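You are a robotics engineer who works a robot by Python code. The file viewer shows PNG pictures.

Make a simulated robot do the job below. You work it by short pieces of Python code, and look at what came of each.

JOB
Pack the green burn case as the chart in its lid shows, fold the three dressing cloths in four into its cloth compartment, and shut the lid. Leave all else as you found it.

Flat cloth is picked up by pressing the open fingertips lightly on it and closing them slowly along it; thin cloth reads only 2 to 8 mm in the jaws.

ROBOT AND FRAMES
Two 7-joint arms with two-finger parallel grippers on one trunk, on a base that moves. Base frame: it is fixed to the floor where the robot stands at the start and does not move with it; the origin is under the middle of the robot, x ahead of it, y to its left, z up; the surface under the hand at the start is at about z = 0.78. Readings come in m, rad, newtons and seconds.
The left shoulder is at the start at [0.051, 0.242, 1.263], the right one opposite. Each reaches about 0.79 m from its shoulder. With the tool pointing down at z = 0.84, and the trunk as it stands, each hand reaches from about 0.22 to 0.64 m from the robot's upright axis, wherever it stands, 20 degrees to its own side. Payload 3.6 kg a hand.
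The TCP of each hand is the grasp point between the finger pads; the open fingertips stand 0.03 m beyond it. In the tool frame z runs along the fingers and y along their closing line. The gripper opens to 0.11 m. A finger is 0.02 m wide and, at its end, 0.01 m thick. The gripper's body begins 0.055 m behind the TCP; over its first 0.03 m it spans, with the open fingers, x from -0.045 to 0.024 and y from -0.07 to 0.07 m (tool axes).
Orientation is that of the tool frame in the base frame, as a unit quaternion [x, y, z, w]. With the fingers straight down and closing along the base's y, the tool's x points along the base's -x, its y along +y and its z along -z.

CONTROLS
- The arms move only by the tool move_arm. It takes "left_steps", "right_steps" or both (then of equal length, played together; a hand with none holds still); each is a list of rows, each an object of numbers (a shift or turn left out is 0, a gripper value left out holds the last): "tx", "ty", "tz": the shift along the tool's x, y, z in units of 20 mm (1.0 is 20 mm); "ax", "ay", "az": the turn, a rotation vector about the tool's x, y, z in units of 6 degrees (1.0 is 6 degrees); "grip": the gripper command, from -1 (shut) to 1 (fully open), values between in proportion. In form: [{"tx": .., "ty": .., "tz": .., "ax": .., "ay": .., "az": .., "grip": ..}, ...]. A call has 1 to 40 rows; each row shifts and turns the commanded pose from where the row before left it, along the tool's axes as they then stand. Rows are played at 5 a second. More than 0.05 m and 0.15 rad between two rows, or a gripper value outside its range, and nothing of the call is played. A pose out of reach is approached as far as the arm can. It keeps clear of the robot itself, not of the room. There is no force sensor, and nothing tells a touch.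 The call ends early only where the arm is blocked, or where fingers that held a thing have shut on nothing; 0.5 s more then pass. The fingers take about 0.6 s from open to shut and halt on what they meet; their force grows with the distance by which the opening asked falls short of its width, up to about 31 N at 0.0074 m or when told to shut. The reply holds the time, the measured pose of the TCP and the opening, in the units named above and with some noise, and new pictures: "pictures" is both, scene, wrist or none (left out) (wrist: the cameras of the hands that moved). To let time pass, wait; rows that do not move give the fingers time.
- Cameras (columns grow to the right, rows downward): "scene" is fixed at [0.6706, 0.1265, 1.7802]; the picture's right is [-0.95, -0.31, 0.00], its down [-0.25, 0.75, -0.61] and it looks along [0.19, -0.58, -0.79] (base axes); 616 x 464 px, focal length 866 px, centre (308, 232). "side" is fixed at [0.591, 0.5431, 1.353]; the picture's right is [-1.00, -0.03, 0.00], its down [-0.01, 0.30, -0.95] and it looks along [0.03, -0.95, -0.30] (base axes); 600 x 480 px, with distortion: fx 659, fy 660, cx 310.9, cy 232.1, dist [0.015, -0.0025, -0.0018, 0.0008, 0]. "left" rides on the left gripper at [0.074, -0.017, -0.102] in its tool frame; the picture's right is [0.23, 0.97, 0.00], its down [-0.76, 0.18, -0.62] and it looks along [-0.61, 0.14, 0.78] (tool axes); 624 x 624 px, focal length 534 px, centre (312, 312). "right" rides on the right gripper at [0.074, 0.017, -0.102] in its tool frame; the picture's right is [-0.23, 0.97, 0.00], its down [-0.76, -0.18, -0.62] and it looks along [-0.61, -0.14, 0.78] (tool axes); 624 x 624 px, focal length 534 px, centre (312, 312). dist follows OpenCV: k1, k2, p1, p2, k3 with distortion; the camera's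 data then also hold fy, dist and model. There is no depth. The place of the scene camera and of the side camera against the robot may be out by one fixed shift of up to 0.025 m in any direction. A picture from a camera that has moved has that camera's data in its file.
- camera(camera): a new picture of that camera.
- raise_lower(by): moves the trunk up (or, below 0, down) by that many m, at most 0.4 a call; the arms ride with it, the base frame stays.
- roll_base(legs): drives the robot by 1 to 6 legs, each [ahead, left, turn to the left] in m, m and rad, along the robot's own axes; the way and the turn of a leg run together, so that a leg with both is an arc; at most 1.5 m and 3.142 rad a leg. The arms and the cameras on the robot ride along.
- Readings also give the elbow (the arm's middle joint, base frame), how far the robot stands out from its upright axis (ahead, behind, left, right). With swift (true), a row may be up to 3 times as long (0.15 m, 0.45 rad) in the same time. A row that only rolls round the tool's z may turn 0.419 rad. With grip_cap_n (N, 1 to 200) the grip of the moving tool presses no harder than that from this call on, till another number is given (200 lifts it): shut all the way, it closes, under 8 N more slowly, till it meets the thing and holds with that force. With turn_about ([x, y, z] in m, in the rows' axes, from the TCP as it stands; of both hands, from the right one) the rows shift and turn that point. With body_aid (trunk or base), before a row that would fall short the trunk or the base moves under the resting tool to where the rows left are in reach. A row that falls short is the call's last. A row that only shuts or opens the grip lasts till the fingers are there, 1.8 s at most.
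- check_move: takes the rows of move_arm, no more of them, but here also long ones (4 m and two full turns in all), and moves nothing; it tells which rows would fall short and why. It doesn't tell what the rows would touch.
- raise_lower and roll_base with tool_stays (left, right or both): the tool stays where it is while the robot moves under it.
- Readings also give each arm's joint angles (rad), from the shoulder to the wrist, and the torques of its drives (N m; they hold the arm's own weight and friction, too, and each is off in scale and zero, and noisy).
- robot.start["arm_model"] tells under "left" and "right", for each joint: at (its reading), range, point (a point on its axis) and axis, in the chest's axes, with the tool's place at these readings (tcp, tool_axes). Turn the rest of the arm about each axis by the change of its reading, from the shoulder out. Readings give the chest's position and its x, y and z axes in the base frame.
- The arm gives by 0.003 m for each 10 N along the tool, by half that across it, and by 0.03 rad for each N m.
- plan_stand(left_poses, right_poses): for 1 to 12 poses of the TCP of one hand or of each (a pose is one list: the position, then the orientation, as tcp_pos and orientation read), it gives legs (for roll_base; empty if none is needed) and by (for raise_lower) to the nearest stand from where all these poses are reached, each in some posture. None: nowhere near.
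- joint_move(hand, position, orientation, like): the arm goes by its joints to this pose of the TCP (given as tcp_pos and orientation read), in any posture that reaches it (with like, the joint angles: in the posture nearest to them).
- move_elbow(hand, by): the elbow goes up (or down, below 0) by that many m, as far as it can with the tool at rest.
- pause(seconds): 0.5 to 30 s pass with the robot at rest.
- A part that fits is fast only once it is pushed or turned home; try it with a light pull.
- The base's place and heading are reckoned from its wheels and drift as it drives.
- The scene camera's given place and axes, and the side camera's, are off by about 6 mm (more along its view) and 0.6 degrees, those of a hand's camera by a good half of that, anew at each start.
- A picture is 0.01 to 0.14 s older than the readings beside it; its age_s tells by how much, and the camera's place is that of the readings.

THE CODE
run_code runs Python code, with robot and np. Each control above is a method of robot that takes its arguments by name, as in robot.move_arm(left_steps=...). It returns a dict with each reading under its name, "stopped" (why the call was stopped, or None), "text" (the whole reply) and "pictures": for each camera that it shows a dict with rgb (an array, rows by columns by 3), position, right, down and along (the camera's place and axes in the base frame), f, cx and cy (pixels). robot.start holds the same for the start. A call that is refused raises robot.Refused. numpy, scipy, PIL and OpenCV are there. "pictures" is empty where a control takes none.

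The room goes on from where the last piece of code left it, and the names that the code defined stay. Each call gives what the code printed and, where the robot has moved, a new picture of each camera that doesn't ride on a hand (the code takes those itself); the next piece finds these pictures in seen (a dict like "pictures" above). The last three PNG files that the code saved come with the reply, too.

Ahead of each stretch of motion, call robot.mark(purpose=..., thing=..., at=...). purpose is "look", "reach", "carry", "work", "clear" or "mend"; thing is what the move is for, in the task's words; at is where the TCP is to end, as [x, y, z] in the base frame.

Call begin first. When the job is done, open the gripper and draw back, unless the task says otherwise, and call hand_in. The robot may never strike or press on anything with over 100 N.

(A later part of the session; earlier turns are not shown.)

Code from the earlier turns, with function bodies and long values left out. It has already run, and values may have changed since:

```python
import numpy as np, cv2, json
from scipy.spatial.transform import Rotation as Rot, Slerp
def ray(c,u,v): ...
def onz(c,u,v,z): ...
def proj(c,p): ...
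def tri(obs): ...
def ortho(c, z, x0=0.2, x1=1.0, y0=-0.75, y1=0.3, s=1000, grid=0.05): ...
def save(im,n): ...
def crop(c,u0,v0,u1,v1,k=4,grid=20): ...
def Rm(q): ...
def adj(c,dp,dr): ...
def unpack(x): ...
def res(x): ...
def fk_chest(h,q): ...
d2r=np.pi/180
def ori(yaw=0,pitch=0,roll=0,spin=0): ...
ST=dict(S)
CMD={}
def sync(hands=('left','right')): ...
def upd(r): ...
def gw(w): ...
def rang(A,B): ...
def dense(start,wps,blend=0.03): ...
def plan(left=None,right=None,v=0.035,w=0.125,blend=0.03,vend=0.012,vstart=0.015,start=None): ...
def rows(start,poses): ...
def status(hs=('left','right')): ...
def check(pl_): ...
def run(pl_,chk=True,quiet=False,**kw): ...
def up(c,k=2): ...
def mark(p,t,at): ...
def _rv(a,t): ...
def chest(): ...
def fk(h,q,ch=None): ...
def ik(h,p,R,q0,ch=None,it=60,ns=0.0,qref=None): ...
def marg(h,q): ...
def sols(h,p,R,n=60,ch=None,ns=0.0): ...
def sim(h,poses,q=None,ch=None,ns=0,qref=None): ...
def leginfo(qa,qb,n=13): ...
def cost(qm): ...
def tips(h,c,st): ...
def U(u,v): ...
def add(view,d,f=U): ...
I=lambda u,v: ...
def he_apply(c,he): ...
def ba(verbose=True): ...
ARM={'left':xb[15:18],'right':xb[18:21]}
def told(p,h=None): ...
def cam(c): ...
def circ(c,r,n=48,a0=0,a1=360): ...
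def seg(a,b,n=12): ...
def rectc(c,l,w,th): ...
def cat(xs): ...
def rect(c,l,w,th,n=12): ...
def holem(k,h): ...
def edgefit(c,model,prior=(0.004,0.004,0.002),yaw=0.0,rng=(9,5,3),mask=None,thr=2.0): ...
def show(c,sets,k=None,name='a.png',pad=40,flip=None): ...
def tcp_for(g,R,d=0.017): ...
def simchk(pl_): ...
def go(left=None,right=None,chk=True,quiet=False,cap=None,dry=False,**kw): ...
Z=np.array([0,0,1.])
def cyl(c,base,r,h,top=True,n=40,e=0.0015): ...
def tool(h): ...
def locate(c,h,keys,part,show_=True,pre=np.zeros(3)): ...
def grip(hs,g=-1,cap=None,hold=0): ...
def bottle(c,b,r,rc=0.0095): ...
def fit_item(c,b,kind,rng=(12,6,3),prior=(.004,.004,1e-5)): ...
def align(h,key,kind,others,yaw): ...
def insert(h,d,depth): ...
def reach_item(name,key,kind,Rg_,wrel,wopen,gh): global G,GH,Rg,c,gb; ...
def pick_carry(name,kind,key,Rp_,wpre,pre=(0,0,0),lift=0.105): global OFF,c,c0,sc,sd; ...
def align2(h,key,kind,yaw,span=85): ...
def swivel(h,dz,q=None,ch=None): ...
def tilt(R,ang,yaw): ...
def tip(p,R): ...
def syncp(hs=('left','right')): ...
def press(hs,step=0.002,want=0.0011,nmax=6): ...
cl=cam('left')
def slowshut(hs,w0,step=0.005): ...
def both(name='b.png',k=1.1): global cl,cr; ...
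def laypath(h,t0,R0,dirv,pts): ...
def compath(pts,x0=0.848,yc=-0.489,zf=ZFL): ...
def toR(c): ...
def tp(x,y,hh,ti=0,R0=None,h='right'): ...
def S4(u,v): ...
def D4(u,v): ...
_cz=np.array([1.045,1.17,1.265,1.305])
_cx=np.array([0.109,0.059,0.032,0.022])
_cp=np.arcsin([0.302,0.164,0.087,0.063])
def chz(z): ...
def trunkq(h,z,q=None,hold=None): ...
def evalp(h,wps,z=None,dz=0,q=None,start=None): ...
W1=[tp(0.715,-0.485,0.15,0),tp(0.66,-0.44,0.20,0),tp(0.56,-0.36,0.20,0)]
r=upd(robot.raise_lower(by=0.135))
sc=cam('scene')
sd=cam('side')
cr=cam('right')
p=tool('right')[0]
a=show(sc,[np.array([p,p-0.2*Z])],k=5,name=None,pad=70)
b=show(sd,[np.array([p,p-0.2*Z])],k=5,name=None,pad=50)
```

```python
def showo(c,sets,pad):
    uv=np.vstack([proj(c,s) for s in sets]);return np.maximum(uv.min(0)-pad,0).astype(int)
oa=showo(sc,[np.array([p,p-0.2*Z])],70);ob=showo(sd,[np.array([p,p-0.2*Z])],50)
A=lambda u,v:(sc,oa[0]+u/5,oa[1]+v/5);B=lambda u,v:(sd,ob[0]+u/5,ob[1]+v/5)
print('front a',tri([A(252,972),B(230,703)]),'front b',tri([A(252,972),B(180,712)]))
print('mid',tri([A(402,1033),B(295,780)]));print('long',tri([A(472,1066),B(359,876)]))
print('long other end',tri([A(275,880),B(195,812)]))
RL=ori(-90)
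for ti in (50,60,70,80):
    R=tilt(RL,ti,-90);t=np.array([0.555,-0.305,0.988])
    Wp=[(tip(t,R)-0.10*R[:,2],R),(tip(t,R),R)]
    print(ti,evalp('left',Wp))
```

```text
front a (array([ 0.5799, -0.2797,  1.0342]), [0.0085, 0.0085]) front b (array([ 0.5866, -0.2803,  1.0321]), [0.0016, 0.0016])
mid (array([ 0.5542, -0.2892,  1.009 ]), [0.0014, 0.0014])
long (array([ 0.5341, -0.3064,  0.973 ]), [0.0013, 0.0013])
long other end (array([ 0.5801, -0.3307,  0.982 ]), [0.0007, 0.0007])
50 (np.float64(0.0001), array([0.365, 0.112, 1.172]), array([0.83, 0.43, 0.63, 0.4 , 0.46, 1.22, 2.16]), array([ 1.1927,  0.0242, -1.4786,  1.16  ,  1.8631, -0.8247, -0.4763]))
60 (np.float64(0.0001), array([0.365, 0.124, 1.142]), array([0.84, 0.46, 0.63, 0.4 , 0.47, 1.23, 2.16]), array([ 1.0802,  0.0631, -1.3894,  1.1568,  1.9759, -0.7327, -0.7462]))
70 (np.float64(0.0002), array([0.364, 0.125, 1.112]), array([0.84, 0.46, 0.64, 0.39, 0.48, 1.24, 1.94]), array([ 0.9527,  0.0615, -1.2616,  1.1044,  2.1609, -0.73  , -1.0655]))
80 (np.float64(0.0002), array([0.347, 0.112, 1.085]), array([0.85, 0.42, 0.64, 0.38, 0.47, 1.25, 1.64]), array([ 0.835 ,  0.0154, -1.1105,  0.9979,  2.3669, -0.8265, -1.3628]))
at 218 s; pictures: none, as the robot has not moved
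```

```python
yl=-42;R=tilt(ori(yl),68,yl);C=np.array([0.534,-0.306,0.973])
d=np.array([np.cos(-30*d2r),np.sin(-30*d2r),0]);t=C+0.017*d+0.009*Z
pg=tip(t,R)-0.07*R[:,2]
Wp=[(pg,R,gw(0.045))]
go(left=Wp+[(tip(t,R),R)],dry=True)
mark('mend','corner of the white dressing cloth',tip(t,R))
go(left=Wp)
sc=cam('scene');sd=cam('side');both('b.png',1.3)
print(proj(cl,C))
```

```text
sim left n 14 err 0.0001 elbow ymin 0.091 zmin 1.169 wrist ymin -0.178 margin [0.82 0.36 0.62 0.26 0.49 1.25 1.01] q [ 1.22 -0.05 -1.93  1.52  0.11 -1.07  1.99]
every row is in reach
 sim left n 12 err 0.0001 elbow ymin 0.137 zmin 1.168 wrist ymin -0.135 margin [0.82 0.5  0.62 0.26 0.49 1.25 1.  ] q [ 1.22  0.1  -1.91  1.86  0.17 -1.3   2.  ]
left tcp [0.48, -0.2522, 1.0209] err [0.2 0.3 1.4] rot 0.2 w 0.0441 elbow [0.4078, 0.1388, 1.1651] q [1.204, 0.108, -1.899, 1.855, 0.161, -1.297, 1.981]
t 221.3 chest [0.1075, -0.1082, 1.3051] [0.998, -0.0017, -0.0629] base [0.0853, -0.108, -0.004] out [0.53, 0.33, 0.31, 0.52]
[311.2472 104.3117]
at 221 s; pictures: scene, side, b.png
```

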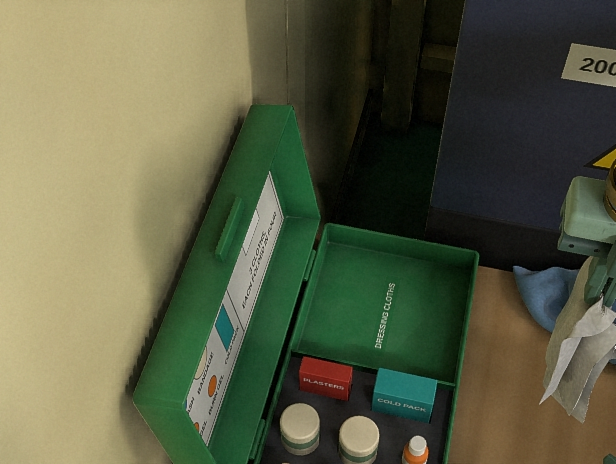

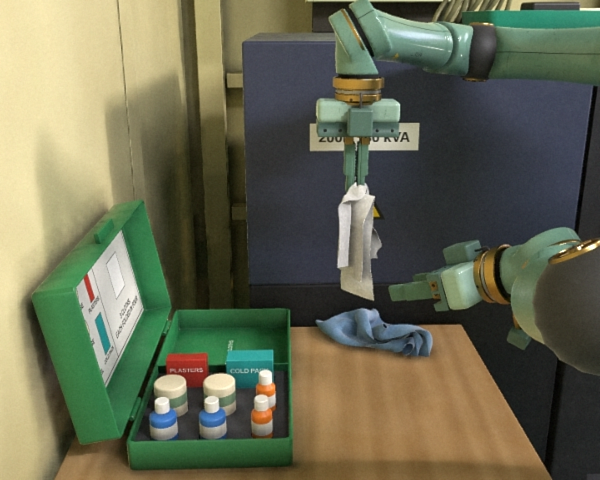

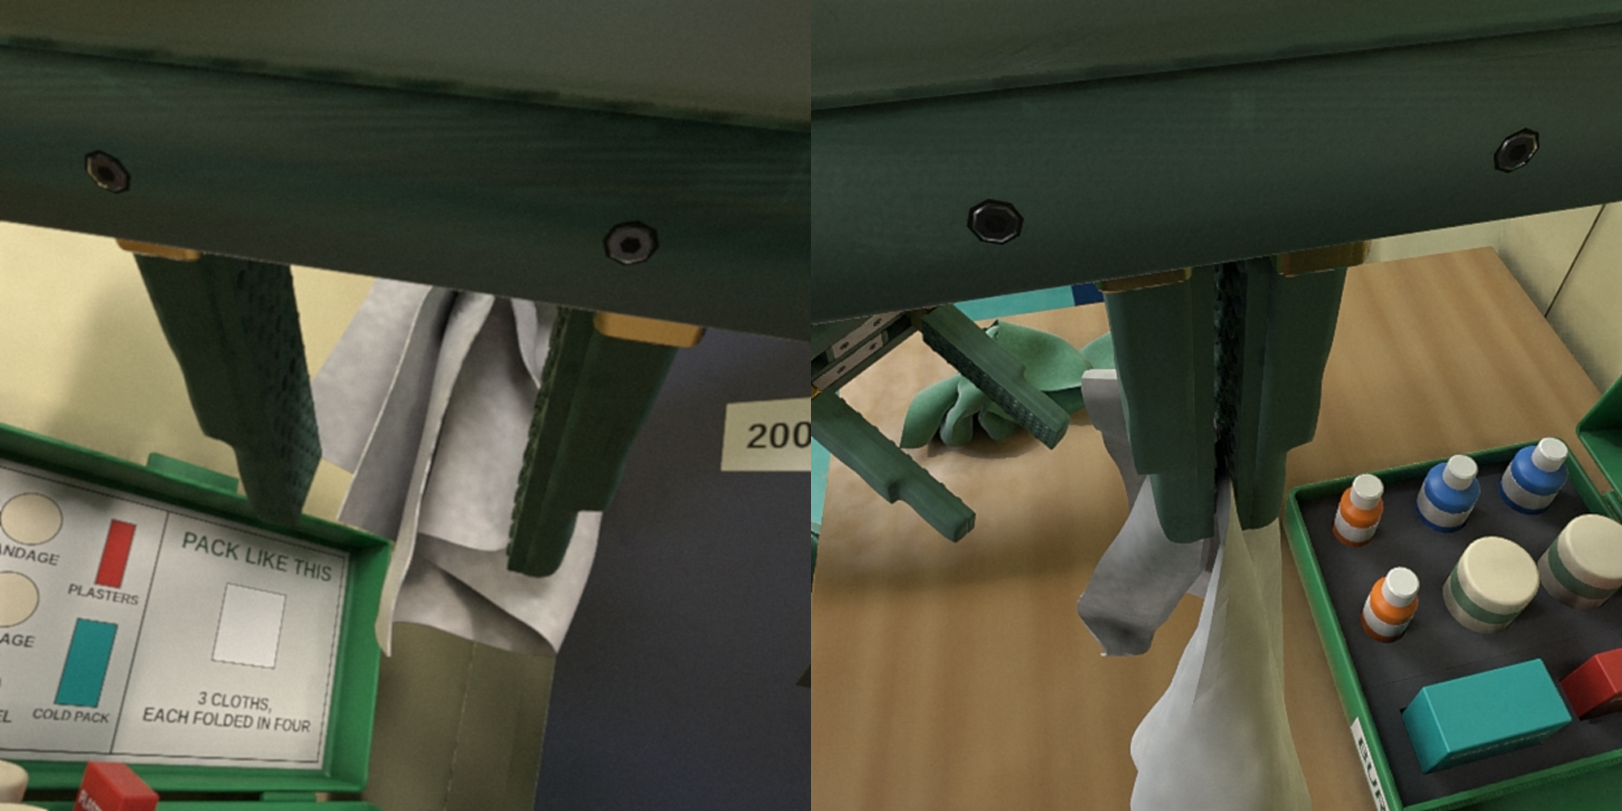

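```python
def UP(c,u,v,k): return (c,624-u/k,624-v/k)
def nearray(ob,P):
    o,dd=ray(*ob);return o+dd*((np.array(P)-o)@dd)/(dd@dd)
C2=nearray(UP(cl,389,657,1.3),C);print(C2, ARM)
t=C2+0.017*d+0.009*Z
R=CMD['left'][1]
go(left=[(tip(t,R),R,gw(0.04))],v=0.025)
cl=cam('left');a=up(cl,1.3)
grip('left',-1)
sc=cam('scene');sd=cam('side');cl=cam('left');save(np.hstack([a,up(cl,1.3)]),'b.png')
```

```text
[ 0.5375 -0.3016  0.9766] {'left': array([-0.0016, -0.0015, -0.0033]), 'right': array([0.0014, 0.001 , 0.0032])}
 sim left n 4 err 0.0 elbow ymin 0.097 zmin 1.167 wrist ymin -0.174 margin [1.74 0.37 0.65 0.72 2.71 1.61 1.02] q [ 1.22 -0.03 -1.92  1.53  0.11 -1.06  1.97]
left tcp [0.5314, -0.2916, 0.9979] err [-0.2 -0.1  1.1] rot 0.3 w 0.041 elbow [0.408, 0.0978, 1.1709] q [1.222, -0.024, -1.913, 1.534, 0.101, -1.059, 1.976]
t 222.4 chest [0.1075, -0.1084, 1.3052] [0.998, -0.0017, -0.0629] base [0.0853, -0.108, -0.004] out [0.53, 0.33, 0.3, 0.52]
grip [0.0015] t 223.0 None
at 223 s; pictures: scene, side, b.png
```

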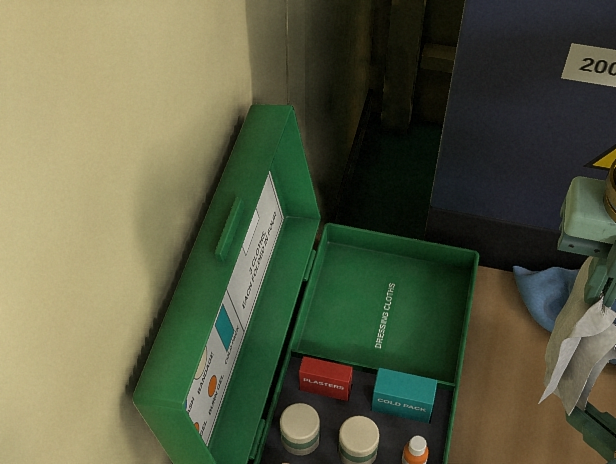

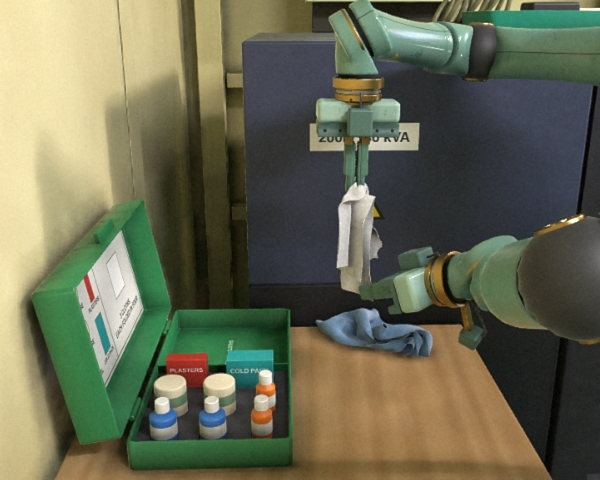

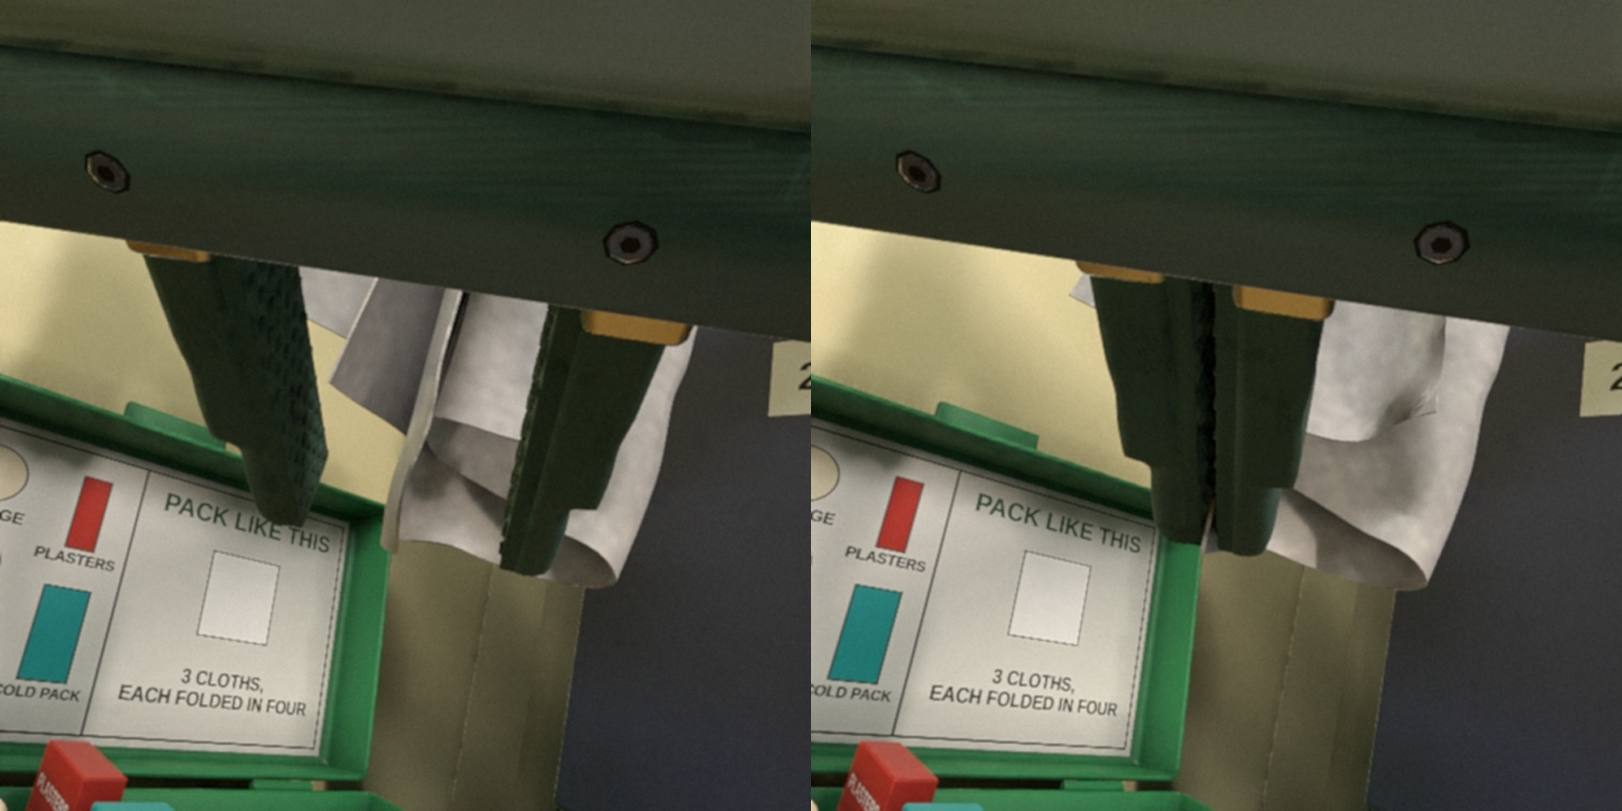

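```python
def P(t,yaw,ti,sp=None):
    R=tilt(ori(yaw if sp is None else sp),ti,yaw);return (tip(t,R),R)
def evalq(h,wps,q=None,ch=None,start=None,verbose=False):
    pl_=plan(**{h:wps},start=start);o=sim(h,pl_[h],q,ch)
    E=np.array([x[2][3] for x in o]);Wr=np.array([x[2][5] for x in o])
    print(h,'err',max(x[1] for x in o).round(4),'elbow min',E.min(0).round(3),'end',E[-1].round(3),'wrist ymin',Wr[:,1].min().round(3),'marg',np.min([marg(h,x[0]) for x in o],0).round(2),'q',o[-1][0].round(2))
    return o[-1][0]
for dz in (0,-0.08,-0.14,-0.18):
    q0=swivel('right',dz) if dz else None
    print(dz, None if q0 is None else q0.round(2))
    for yaw,ti in ((45,60),(30,60)):
        evalq('right',[P([0.53,-0.41,1.12],80,15),P([0.47,-0.39,0.97],yaw,ti)],q0)
evalq('left',[P([0.52,-0.26,1.03],-45,60),P([0.54,-0.27,1.215],-60,25)])
```

```text
0 None
right err 0.0002 elbow min [ 0.136 -0.66   1.242] end [ 0.136 -0.657  1.242] wrist ymin -0.525 marg [0.95 1.04 1.16 0.39 0.02 0.84 1.18] q [-0.21  1.43 -0.48  2.09  2.84 -0.1  -1.83]
right err 0.0002 elbow min [ 0.155 -0.661  1.257] end [ 0.156 -0.658  1.257] wrist ymin -0.499 marg [1.39 1.03 1.14 0.26 0.58 0.84 1.01] q [ 0.51  1.48 -1.33  2.23 -0.67 -0.43  1.99]
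-0.08 [ 1.22  0.73 -0.9   1.74  2.4  -2.63  0.29]
right err 0.0001 elbow min [ 0.07  -0.595  1.008] end [ 0.07  -0.435  1.008] wrist ymin -0.525 marg [0.94 0.64 1.74 0.39 0.47 0.28 2.47] q [-0.21  0.24  0.47  2.09  1.73 -1.61 -0.53]
right err 0.0001 elbow min [ 0.04  -0.596  1.006] end [ 0.04  -0.395  1.006] wrist ymin -0.499 marg [0.85 0.51 1.74 0.26 0.47 0.28 2.56] q [-0.3   0.11  0.45  2.23  1.42 -1.4  -0.44]
-0.14 [ 1.16  0.69 -0.8   1.74  2.51 -2.83  0.44]
right err 0.0001 elbow min [ 0.165 -0.568  0.994] end [ 0.165 -0.306  0.996] wrist ymin -0.525 marg [1.28 0.19 1.72 0.39 0.36 0.07 2.56] q [ 0.13 -0.21  0.85  2.09  1.83 -2.41 -0.37]
right err 0.0002 elbow min [ 0.147 -0.568  0.994] end [ 0.147 -0.254  1.006] wrist ymin -0.499 marg [1.22 0.02 1.7  0.26 0.36 0.07 2.49] q [ 0.07 -0.38  0.87  2.23  1.52 -2.11 -0.52]
-0.18 [ 1.16  0.69 -0.8   1.74  2.51 -2.83  0.44]
right err 0.0001 elbow min [ 0.165 -0.568  0.994] end [ 0.165 -0.306  0.996] wrist ymin -0.525 marg [1.28 0.19 1.72 0.39 0.36 0.07 2.56] q [ 0.13 -0.21  0.85  2.09  1.83 -2.41 -0.37]
right err 0.0002 elbow min [ 0.147 -0.568  0.994] end [ 0.147 -0.254  1.006] wrist ymin -0.499 marg [1.22 0.02 1.7  0.26 0.36 0.07 2.49] q [ 0.07 -0.38  0.87  2.23  1.52 -2.11 -0.52]
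left err 0.0001 elbow min [0.41  0.087 1.18 ] end [0.41  0.087 1.431] wrist ymin -0.189 marg [0.9  0.35 0.65 0.62 0.63 1.62 1.06] q [ 2.07 -0.05 -1.75  1.38  2.23 -1.24  0.71]
at 223 s; pictures: none, as the robot has not moved
```

```python
for dz in (-0.06,-0.08,-0.09,-0.10,-0.12):
    q0=swivel('right',dz) if dz else None
    print(dz, q0.round(2), fk('right',q0)[2][3].round(3))
    for yaw,ti in ((45,60),):
        evalq('right',[P([0.545,-0.345,1.04],75,18),P([0.47,-0.29,0.97],yaw,ti)],q0)
evalq('left',[P([0.51,-0.24,1.03],-45,60),P([0.53,-0.17,1.215],-60,25)])
```

```text
-0.06 [ 1.31  0.77 -1.03  1.74  2.33 -2.45  0.17] [ 0.359 -0.551  1.243]
right err 0.0 elbow min [ 0.074 -0.59   1.067] end [ 0.074 -0.548  1.067] wrist ymin -0.432 marg [0.88 1.1  1.6  0.28 0.6  0.48 2.77] q [-0.27  0.7  -0.13  2.24  1.2  -0.82 -0.23]
-0.08 [ 1.22  0.73 -0.9   1.74  2.4  -2.63  0.29] [ 0.36  -0.541  1.223]
right err 0.0001 elbow min [ 0.058 -0.543  1.002] end [ 0.058 -0.396  1.002] wrist ymin -0.432 marg [0.9  0.53 1.76 0.28 0.53 0.29 2.56] q [-0.25  0.13  0.2   2.24  1.39 -1.45 -0.44]
-0.09 [ 1.18  0.7  -0.83  1.74  2.47 -2.75  0.38] [ 0.361 -0.536  1.212]
right err 0.0001 elbow min [ 0.089 -0.534  0.991] end [ 0.089 -0.296  0.998] wrist ymin -0.432 marg [1.01 0.19 1.83 0.28 0.47 0.15 2.5 ] q [-0.14 -0.21  0.41  2.24  1.45 -1.85 -0.5 ]
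-0.1 [ 1.16  0.69 -0.8   1.74  2.51 -2.83  0.44] [ 0.362 -0.532  1.207]
right err 0.0002 elbow min [ 0.118 -0.529  0.997] end [ 0.118 -0.248  1.008] wrist ymin -0.432 marg [1.1  0.02 1.87 0.28 0.42 0.06 2.47] q [-0.05 -0.38  0.55  2.24  1.48 -2.07 -0.53]
-0.12 [ 1.16  0.69 -0.8   1.74  2.51 -2.83  0.44] [ 0.362 -0.532  1.207]
right err 0.0002 elbow min [ 0.118 -0.529  0.997] end [ 0.118 -0.248  1.008] wrist ymin -0.432 marg [1.1  0.02 1.87 0.28 0.42 0.06 2.47] q [-0.05 -0.38  0.55  2.24  1.48 -2.07 -0.53]
left err 0.0002 elbow min [0.397 0.108 1.177] end [0.397 0.183 1.456] wrist ymin -0.163 marg [0.79 0.41 0.64 0.49 0.64 1.69 1.05] q [ 2.17  0.25 -1.85  1.73  2.23 -1.13  0.67]
at 223 s; pictures: none, as the robot has not moved
```

```python
Wl=[P([0.51,-0.24,1.03],-45,60),P([0.53,-0.17,1.215],-60,25)]
mark('mend','white dressing cloth',Wl[-1][0])
grip('right',gw(0.045))
go(left=Wl,v=0.03)
upd(robot.pause(seconds=1.0))
sc=cam('scene');sd=cam('side');both('b.png',1.2)
p=tool('left')[0];save(crop(sd,300,80,460,420,k=4),'a.png')
```

```text
grip [0.0448] t 223.8 None
 sim left n 12 err 0.0001 elbow ymin 0.109 zmin 1.178 wrist ymin -0.163 margin [0.8  0.41 0.65 0.49 0.64 1.68 1.05] q [ 2.17  0.25 -1.85  1.73  2.22 -1.14  0.68]
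left tcp [0.5231, -0.1595, 1.2431] err [-0.6 -0.5  0.9] rot 0.2 w 0.0015 elbow [0.402, 0.1871, 1.445] q [2.131, 0.264, -1.796, 1.73, 2.201, -1.194, 0.716]
t 227.0 chest [0.1075, -0.1083, 1.3045] [0.998, -0.0018, -0.0631] base [0.0853, -0.108, -0.004] out [0.53, 0.33, 0.35, 0.52]
at 229 s; pictures: scene, side, b.png, a.png
```

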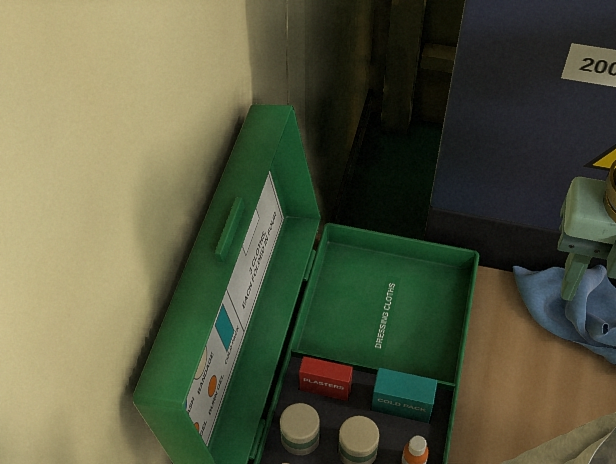

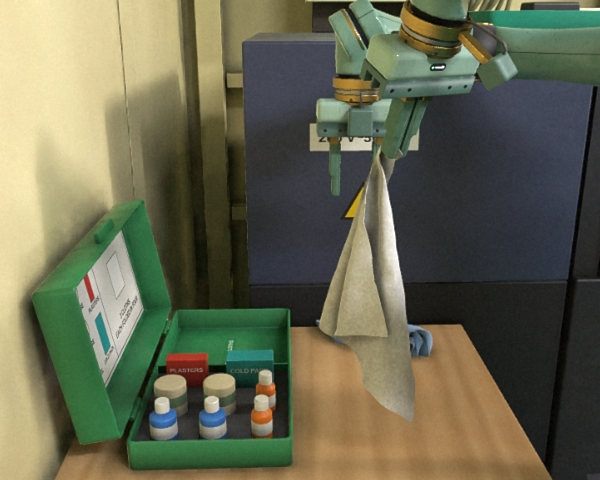

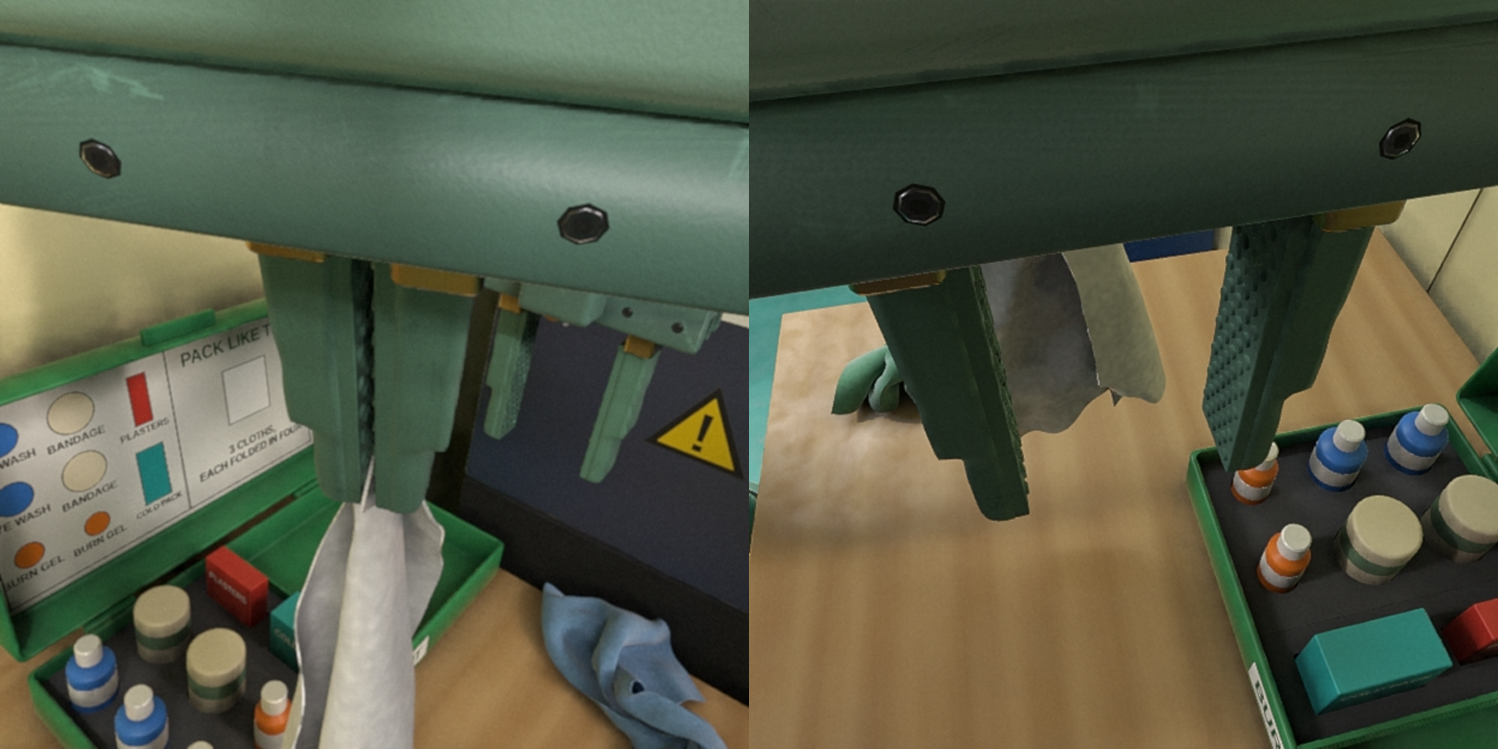

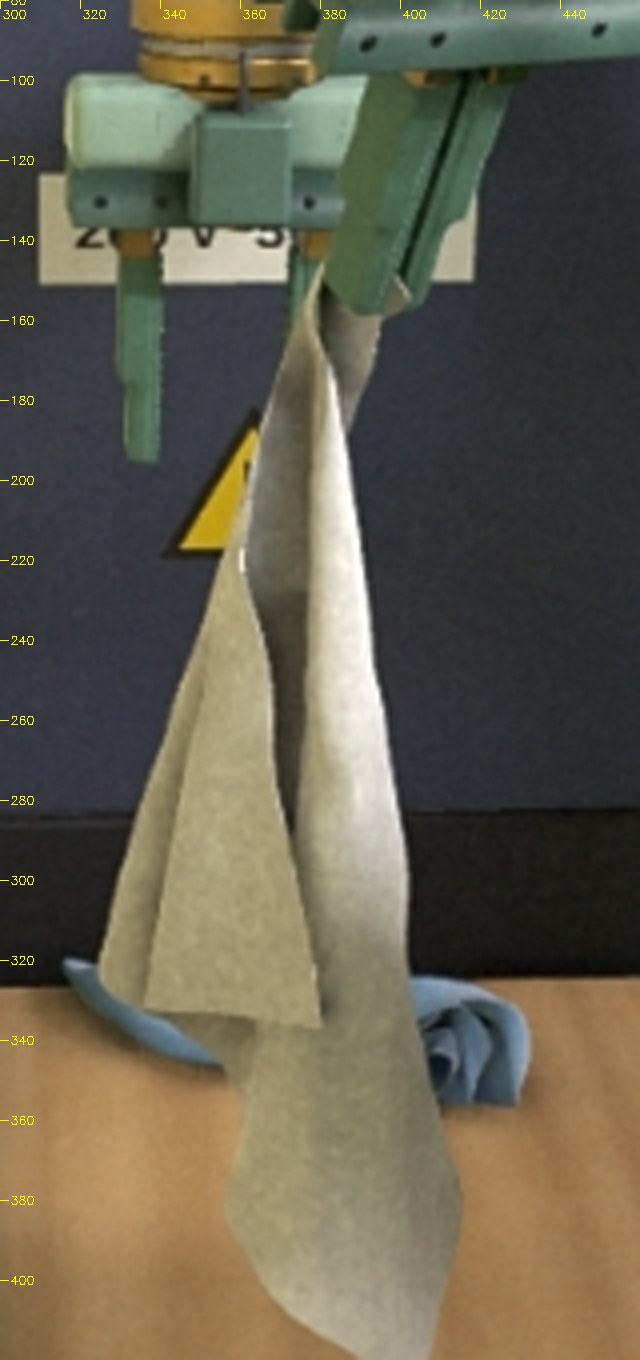

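```python
def zoom(c,u0,v0,u1,v1,k=4,grid=20):
    """crop of the upright hand picture, coordinates of the upright picture (k=1)"""
    d_=dict(c);d_['rgb']=c['rgb'][::-1,::-1];return crop(d_,u0,v0,u1,v1,k,grid)
def V(c,u,v): return (c,624-u,624-v)
def onsph(ob,c0,r):
    o,dd=ray(*ob);dd=dd/np.linalg.norm(dd);b=(o-c0)@dd;D=b*b-((o-c0)@(o-c0)-r*r)
    return [(o+dd*(-b+s*np.sqrt(max(D,0)))).round(4) for s in(-1,1)]
save(zoom(cr,180,190,380,390,5),'b.png')
save(crop(sc,500,380,616,464,7),'a.png')
tl=tool('left');tipl=tl[0]+0.03*tl[1][:,2];print(tipl)
cr0=cr
print(onsph(V(cr,291,321),tipl,0.262),onsph((sd,380,337),tipl,0.262), tri([V(cr,304,338),(sd,380,337)]), tri([V(cr,343,333),(sd,326,325)]))
```

```text
[ 0.5299 -0.1694  1.2161]
[array([ 0.5492, -0.4301,  1.233 ]), array([ 0.5706, -0.2195,  0.9622])] [array([0.5555, 0.0657, 1.1033]), array([ 0.5308, -0.2217,  0.9594])] (array([ 0.554 , -0.2294,  0.9574]), [0.0237, 0.0237]) (array([ 0.6019, -0.2383,  0.9675]), [0.0001, 0.0001])
at 229 s; pictures: b.png, a.png
```

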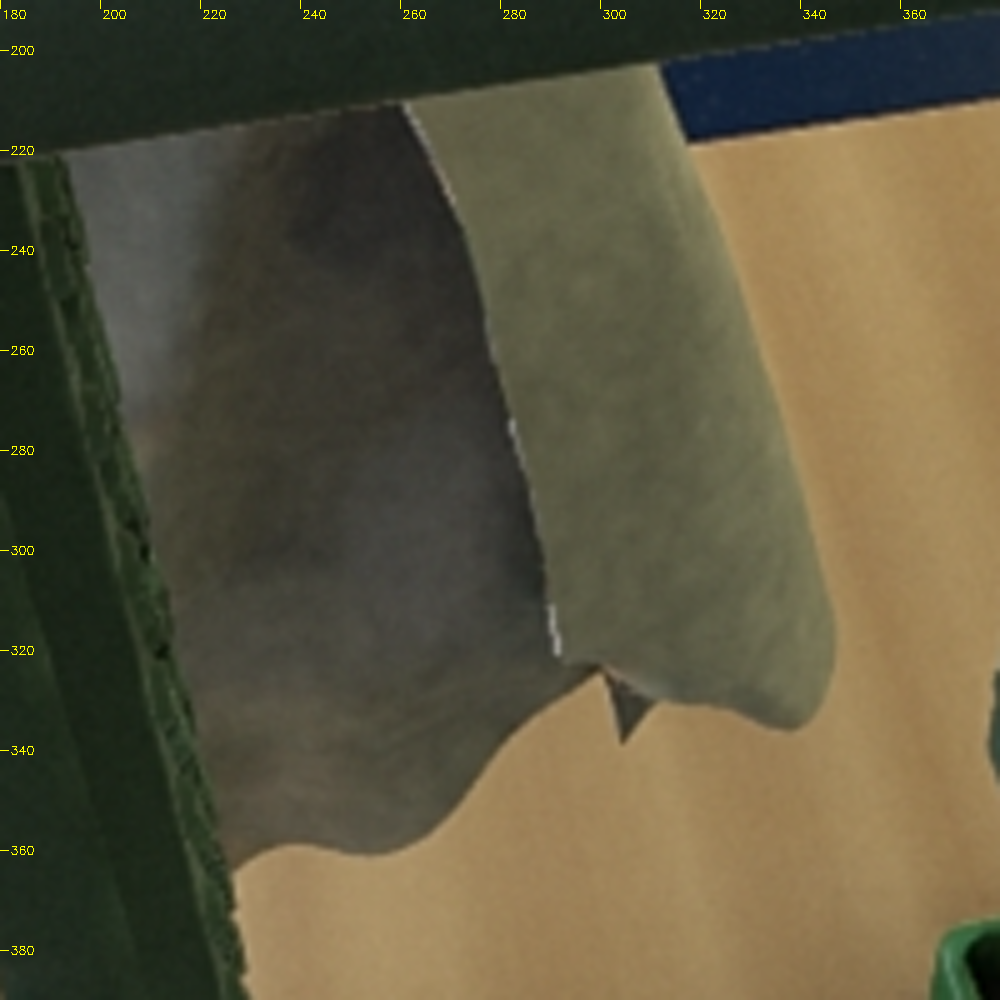

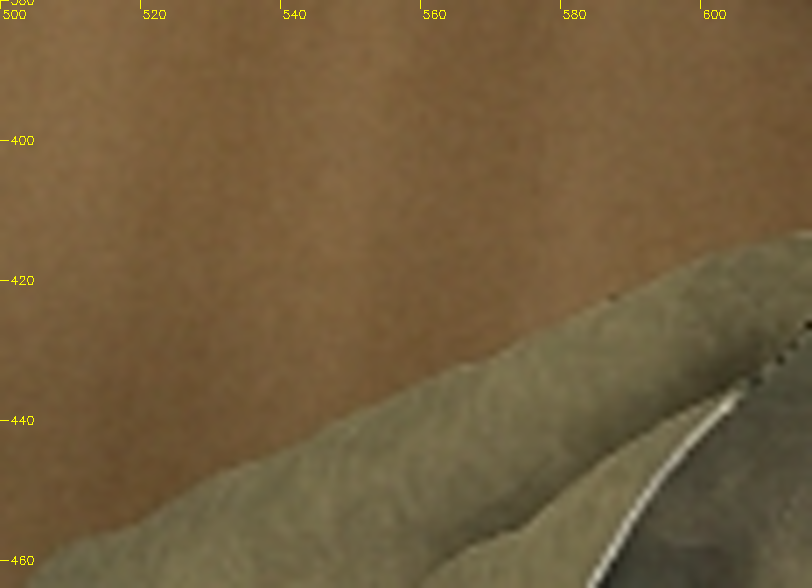

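```python
yr=32;C=np.array([0.57,-0.235,0.975]);pR=P(C,yr,62);R=pR[1]
Wr=[P([0.54,-0.35,1.05],70,20),(pR[0]-0.065*R[:,2],R,gw(0.035))]
for dz in (-0.065,-0.07,-0.075,-0.08): evalq('right',Wr+[pR],swivel('right',dz))
mark('mend','corner of the white dressing cloth',pR[0])
upd(robot.move_elbow(hand='right',by=-0.075));status(['right'])
go(right=Wr+[pR],dry=True)
```

```text
right err 0.0 elbow min [ 0.124 -0.58   1.009] end [ 0.15  -0.456  1.009] wrist ymin -0.42 marg [1.11 0.78 1.65 0.24 0.59 0.46 2.75] q [ 0.05  0.37 -0.32  2.06  0.73 -0.97  0.14]
right err 0.0 elbow min [ 0.114 -0.568  0.999] end [ 0.14  -0.423  0.999] wrist ymin -0.42 marg [1.08 0.66 1.69 0.24 0.57 0.4  2.77] q [ 0.01  0.26 -0.22  2.06  0.79 -1.04  0.01]
right err 0.0 elbow min [ 0.109 -0.56   0.994] end [ 0.135 -0.396  0.994] wrist ymin -0.42 marg [1.06 0.56 1.73 0.24 0.56 0.36 2.74] q [-0.    0.16 -0.16  2.06  0.82 -1.1  -0.08]
right err 0.0 elbow min [ 0.106 -0.55   0.99 ] end [ 0.13  -0.358  0.99 ] wrist ymin -0.42 marg [1.05 0.43 1.77 0.24 0.54 0.3  2.7 ] q [-0.02  0.03 -0.07  2.06  0.86 -1.19 -0.2 ]
right tcp [0.5592, -0.3601, 1.1435] err [-1.  -0.5  0.4] rot 0.2 w 0.0448 elbow [0.3599, -0.543, 1.2259] q [1.241, 0.738, -0.92, 1.737, 2.386, -2.594, 0.264]
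t 230.9 chest [0.1072, -0.1084, 1.3053] [0.998, -0.0018, -0.0628] base [0.0853, -0.108, -0.004] out [0.53, 0.33, 0.35, 0.51]
 sim right n 15 err 0.0 elbow ymin -0.557 zmin 0.993 wrist ymin -0.42 margin [1.06 0.53 1.74 0.24 0.56 0.34 2.73] q [-0.01  0.13 -0.13  2.06  0.83 -1.12 -0.12]
every row is in reach
at 231 s; pictures: scene, side
```

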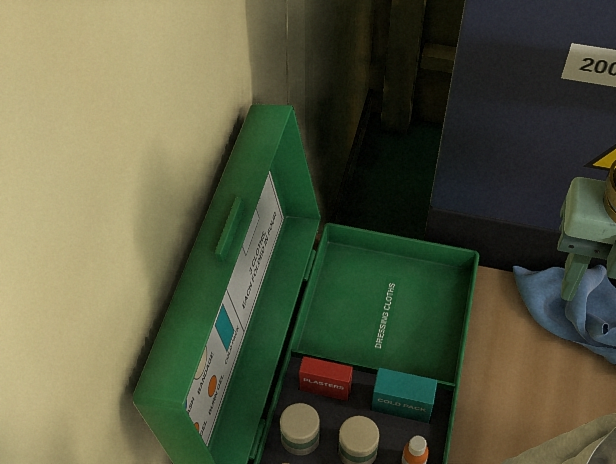

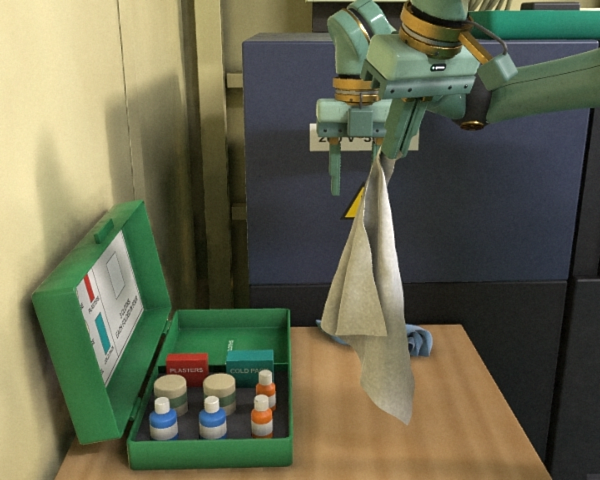

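```python
cr0=cam('right')
go(right=Wr)
cr=cam('right');sd=cam('side');save(np.hstack([zoom(cr,0,0,624,624,2,50)]),'b.png');save(zoom(cr0,180,190,380,390,4),'a.png')
```

```text
sim right n 13 err 0.0 elbow ymin -0.557 zmin 1.0 wrist ymin -0.42 margin [1.01 0.62 1.73 0.23 0.55 0.34 2.73] q [-0.14  0.22 -0.05  2.29  0.93 -1.21 -0.03]
right tcp [0.4973, -0.2801, 1.0206] err [-1.6 -0.7  1. ] rot 0.3 w 0.0357 elbow [0.1001, -0.465, 1.013] q [-0.127, 0.391, -0.15, 2.299, 0.848, -1.101, 0.127]
t 234.9 chest [0.1071, -0.1083, 1.3049] [0.998, -0.0018, -0.0628] base [0.0853, -0.108, -0.004] out [0.48, 0.33, 0.35, 0.42]
at 235 s; pictures: scene, side, b.png, a.png
```

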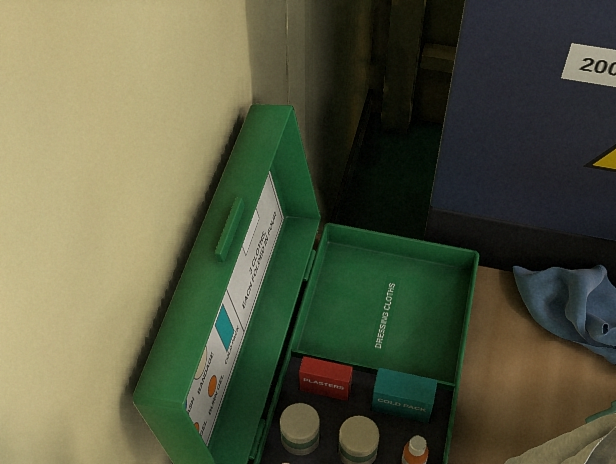

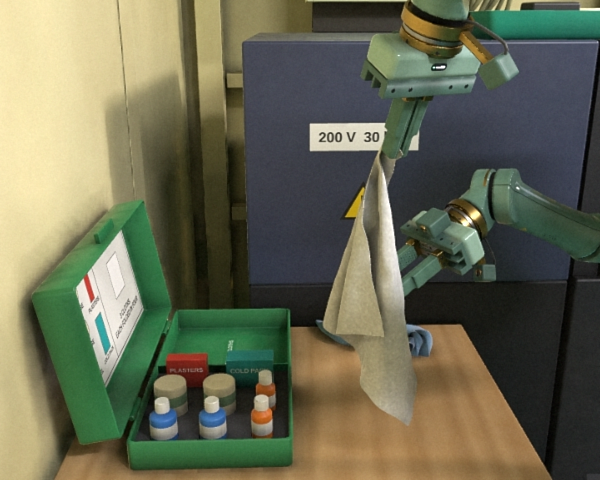

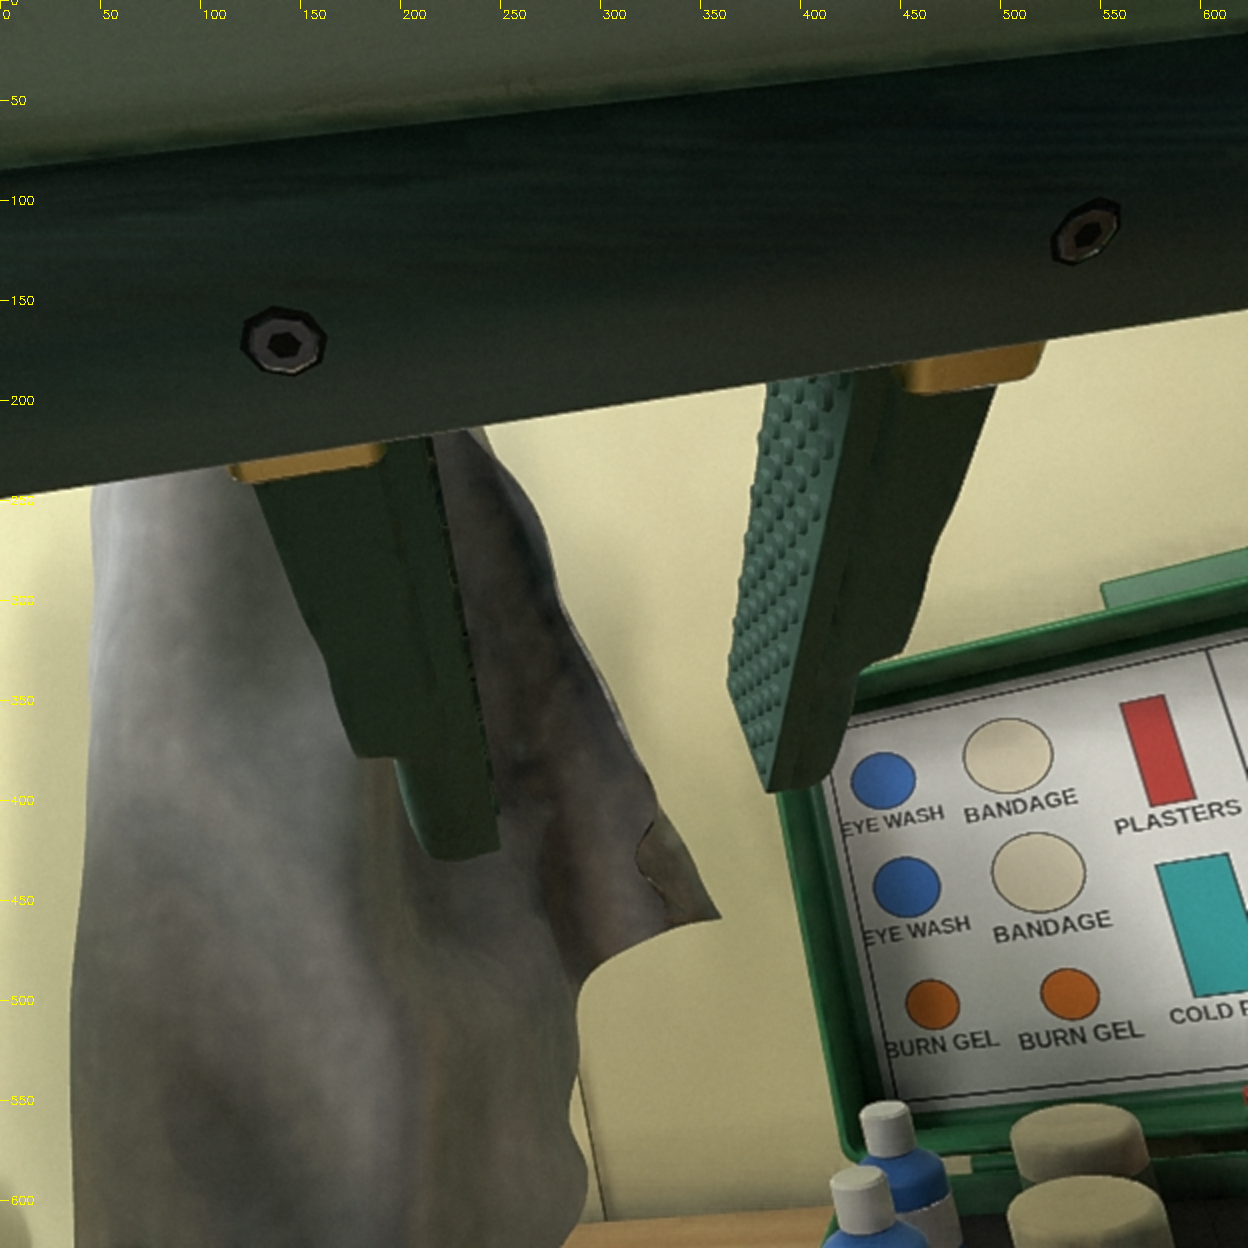

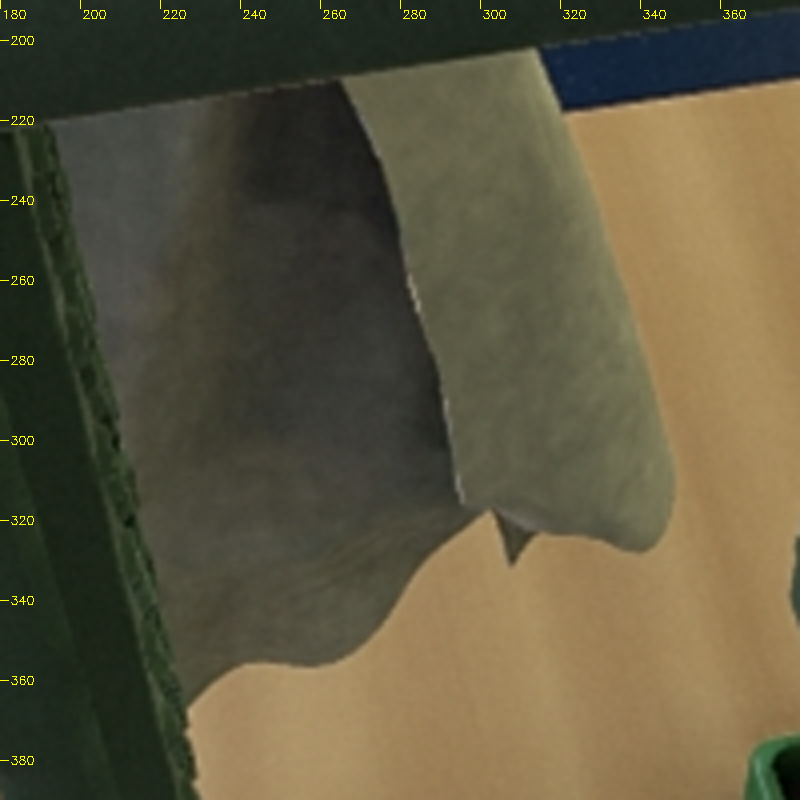

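```python
print(tri([V(cr,360,458),V(cr0,296,316)]), tri([V(cr,320,430),V(cr0,347,318)]), tri([V(cr,332,462),V(cr0,342,327)]))
C=tri([V(cr,360,458),V(cr0,296,316)])[0];print(np.linalg.norm(C-tipl))
cr=cam('right');save(zoom(cr,260,340,420,520,6),'a.png')
```

```text
(array([ 0.5746, -0.2454,  0.9824]), [0.0108, 0.0108]) (array([ 0.602 , -0.2334,  0.9848]), [0.0058, 0.0058]) (array([ 0.6009, -0.2337,  0.972 ]), [0.0029, 0.0029])
0.2497712977189661
at 235 s; pictures: a.png
```

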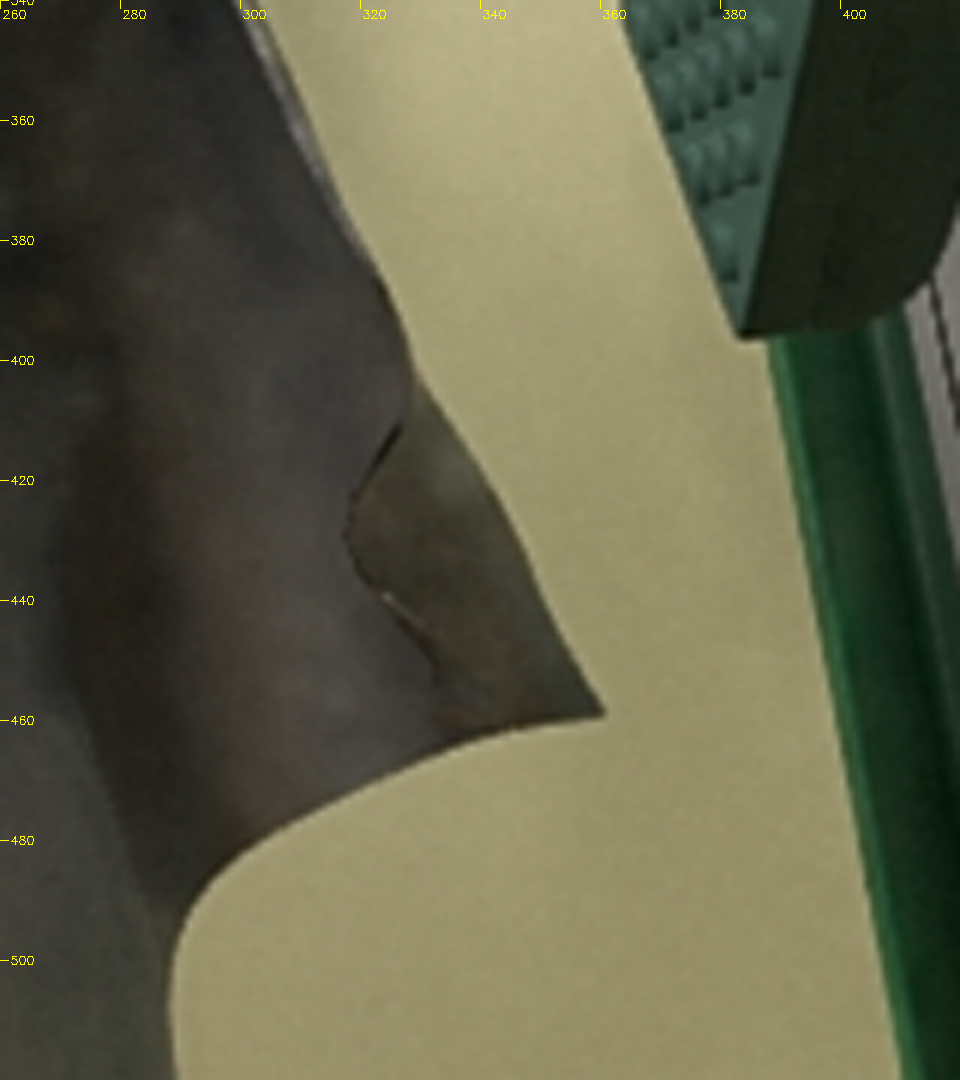

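```python
C,e=tri([V(cr,318,428),V(cr0,296,316)]);print(C,e,np.linalg.norm(C-tipl))
F_,e=tri([V(cr,360,458),V(cr0,343,326)]);print(F_,e)
print(tri([V(cr,290,495),V(cr0,280,335)]),tri([V(cr,290,495),V(cr0,300,319)]))
print(tri([V(cr,300,345),V(cr0,283,258)]))
Rr_=tool('right')[1];print(Rr_.T@(C-tool('right')[0]), Rr_.T@(F_-tool('right')[0]))
```

```text
[ 0.5722 -0.2402  0.9908] [0.0012, 0.0012] 0.23991256377293976
[ 0.6021 -0.2414  0.9745] [0.0026, 0.0026]
(array([ 0.5611, -0.232 ,  0.9679]), [0.0021, 0.0021]) (array([ 0.5763, -0.2217,  0.9661]), [0.0003, 0.0003])
(array([ 0.5695, -0.2354,  1.0279]), [0.0078, 0.0078])
[-0.0137 -0.0055  0.0887] [-0.0111 -0.0222  0.1183]
at 235 s; pictures: none, as the robot has not moved
```

```python
t=np.array([0.589,-0.2385,0.991]);pR=P(t,24,62);R=pR[1]
go(right=[(pR[0]-0.035*R[:,2],R,gw(0.027)),pR],v=0.025)
cr=cam('right');save(zoom(cr,100,150,524,624,2,50),'a.png')
```

```text
sim right n 4 err 0.0 elbow ymin -0.444 zmin 0.995 wrist ymin -0.355 margin [1.07 0.57 2.34 0.25 2.09 1.7  2.79] q [ 0.05  0.17 -0.23  2.08  0.6  -1.11  0.18]
right tcp [0.5639, -0.2498, 1.0055] err [-0.9 -0.5  0.4] rot 0.2 w 0.0277 elbow [0.1509, -0.399, 0.9948] q [0.051, 0.18, -0.234, 2.086, 0.599, -1.114, 0.194]
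t 236.1 chest [0.1072, -0.1082, 1.3049] [0.998, -0.0018, -0.063] base [0.0853, -0.108, -0.004] out [0.52, 0.33, 0.35, 0.35]
at 236 s; pictures: scene, side, a.png
```

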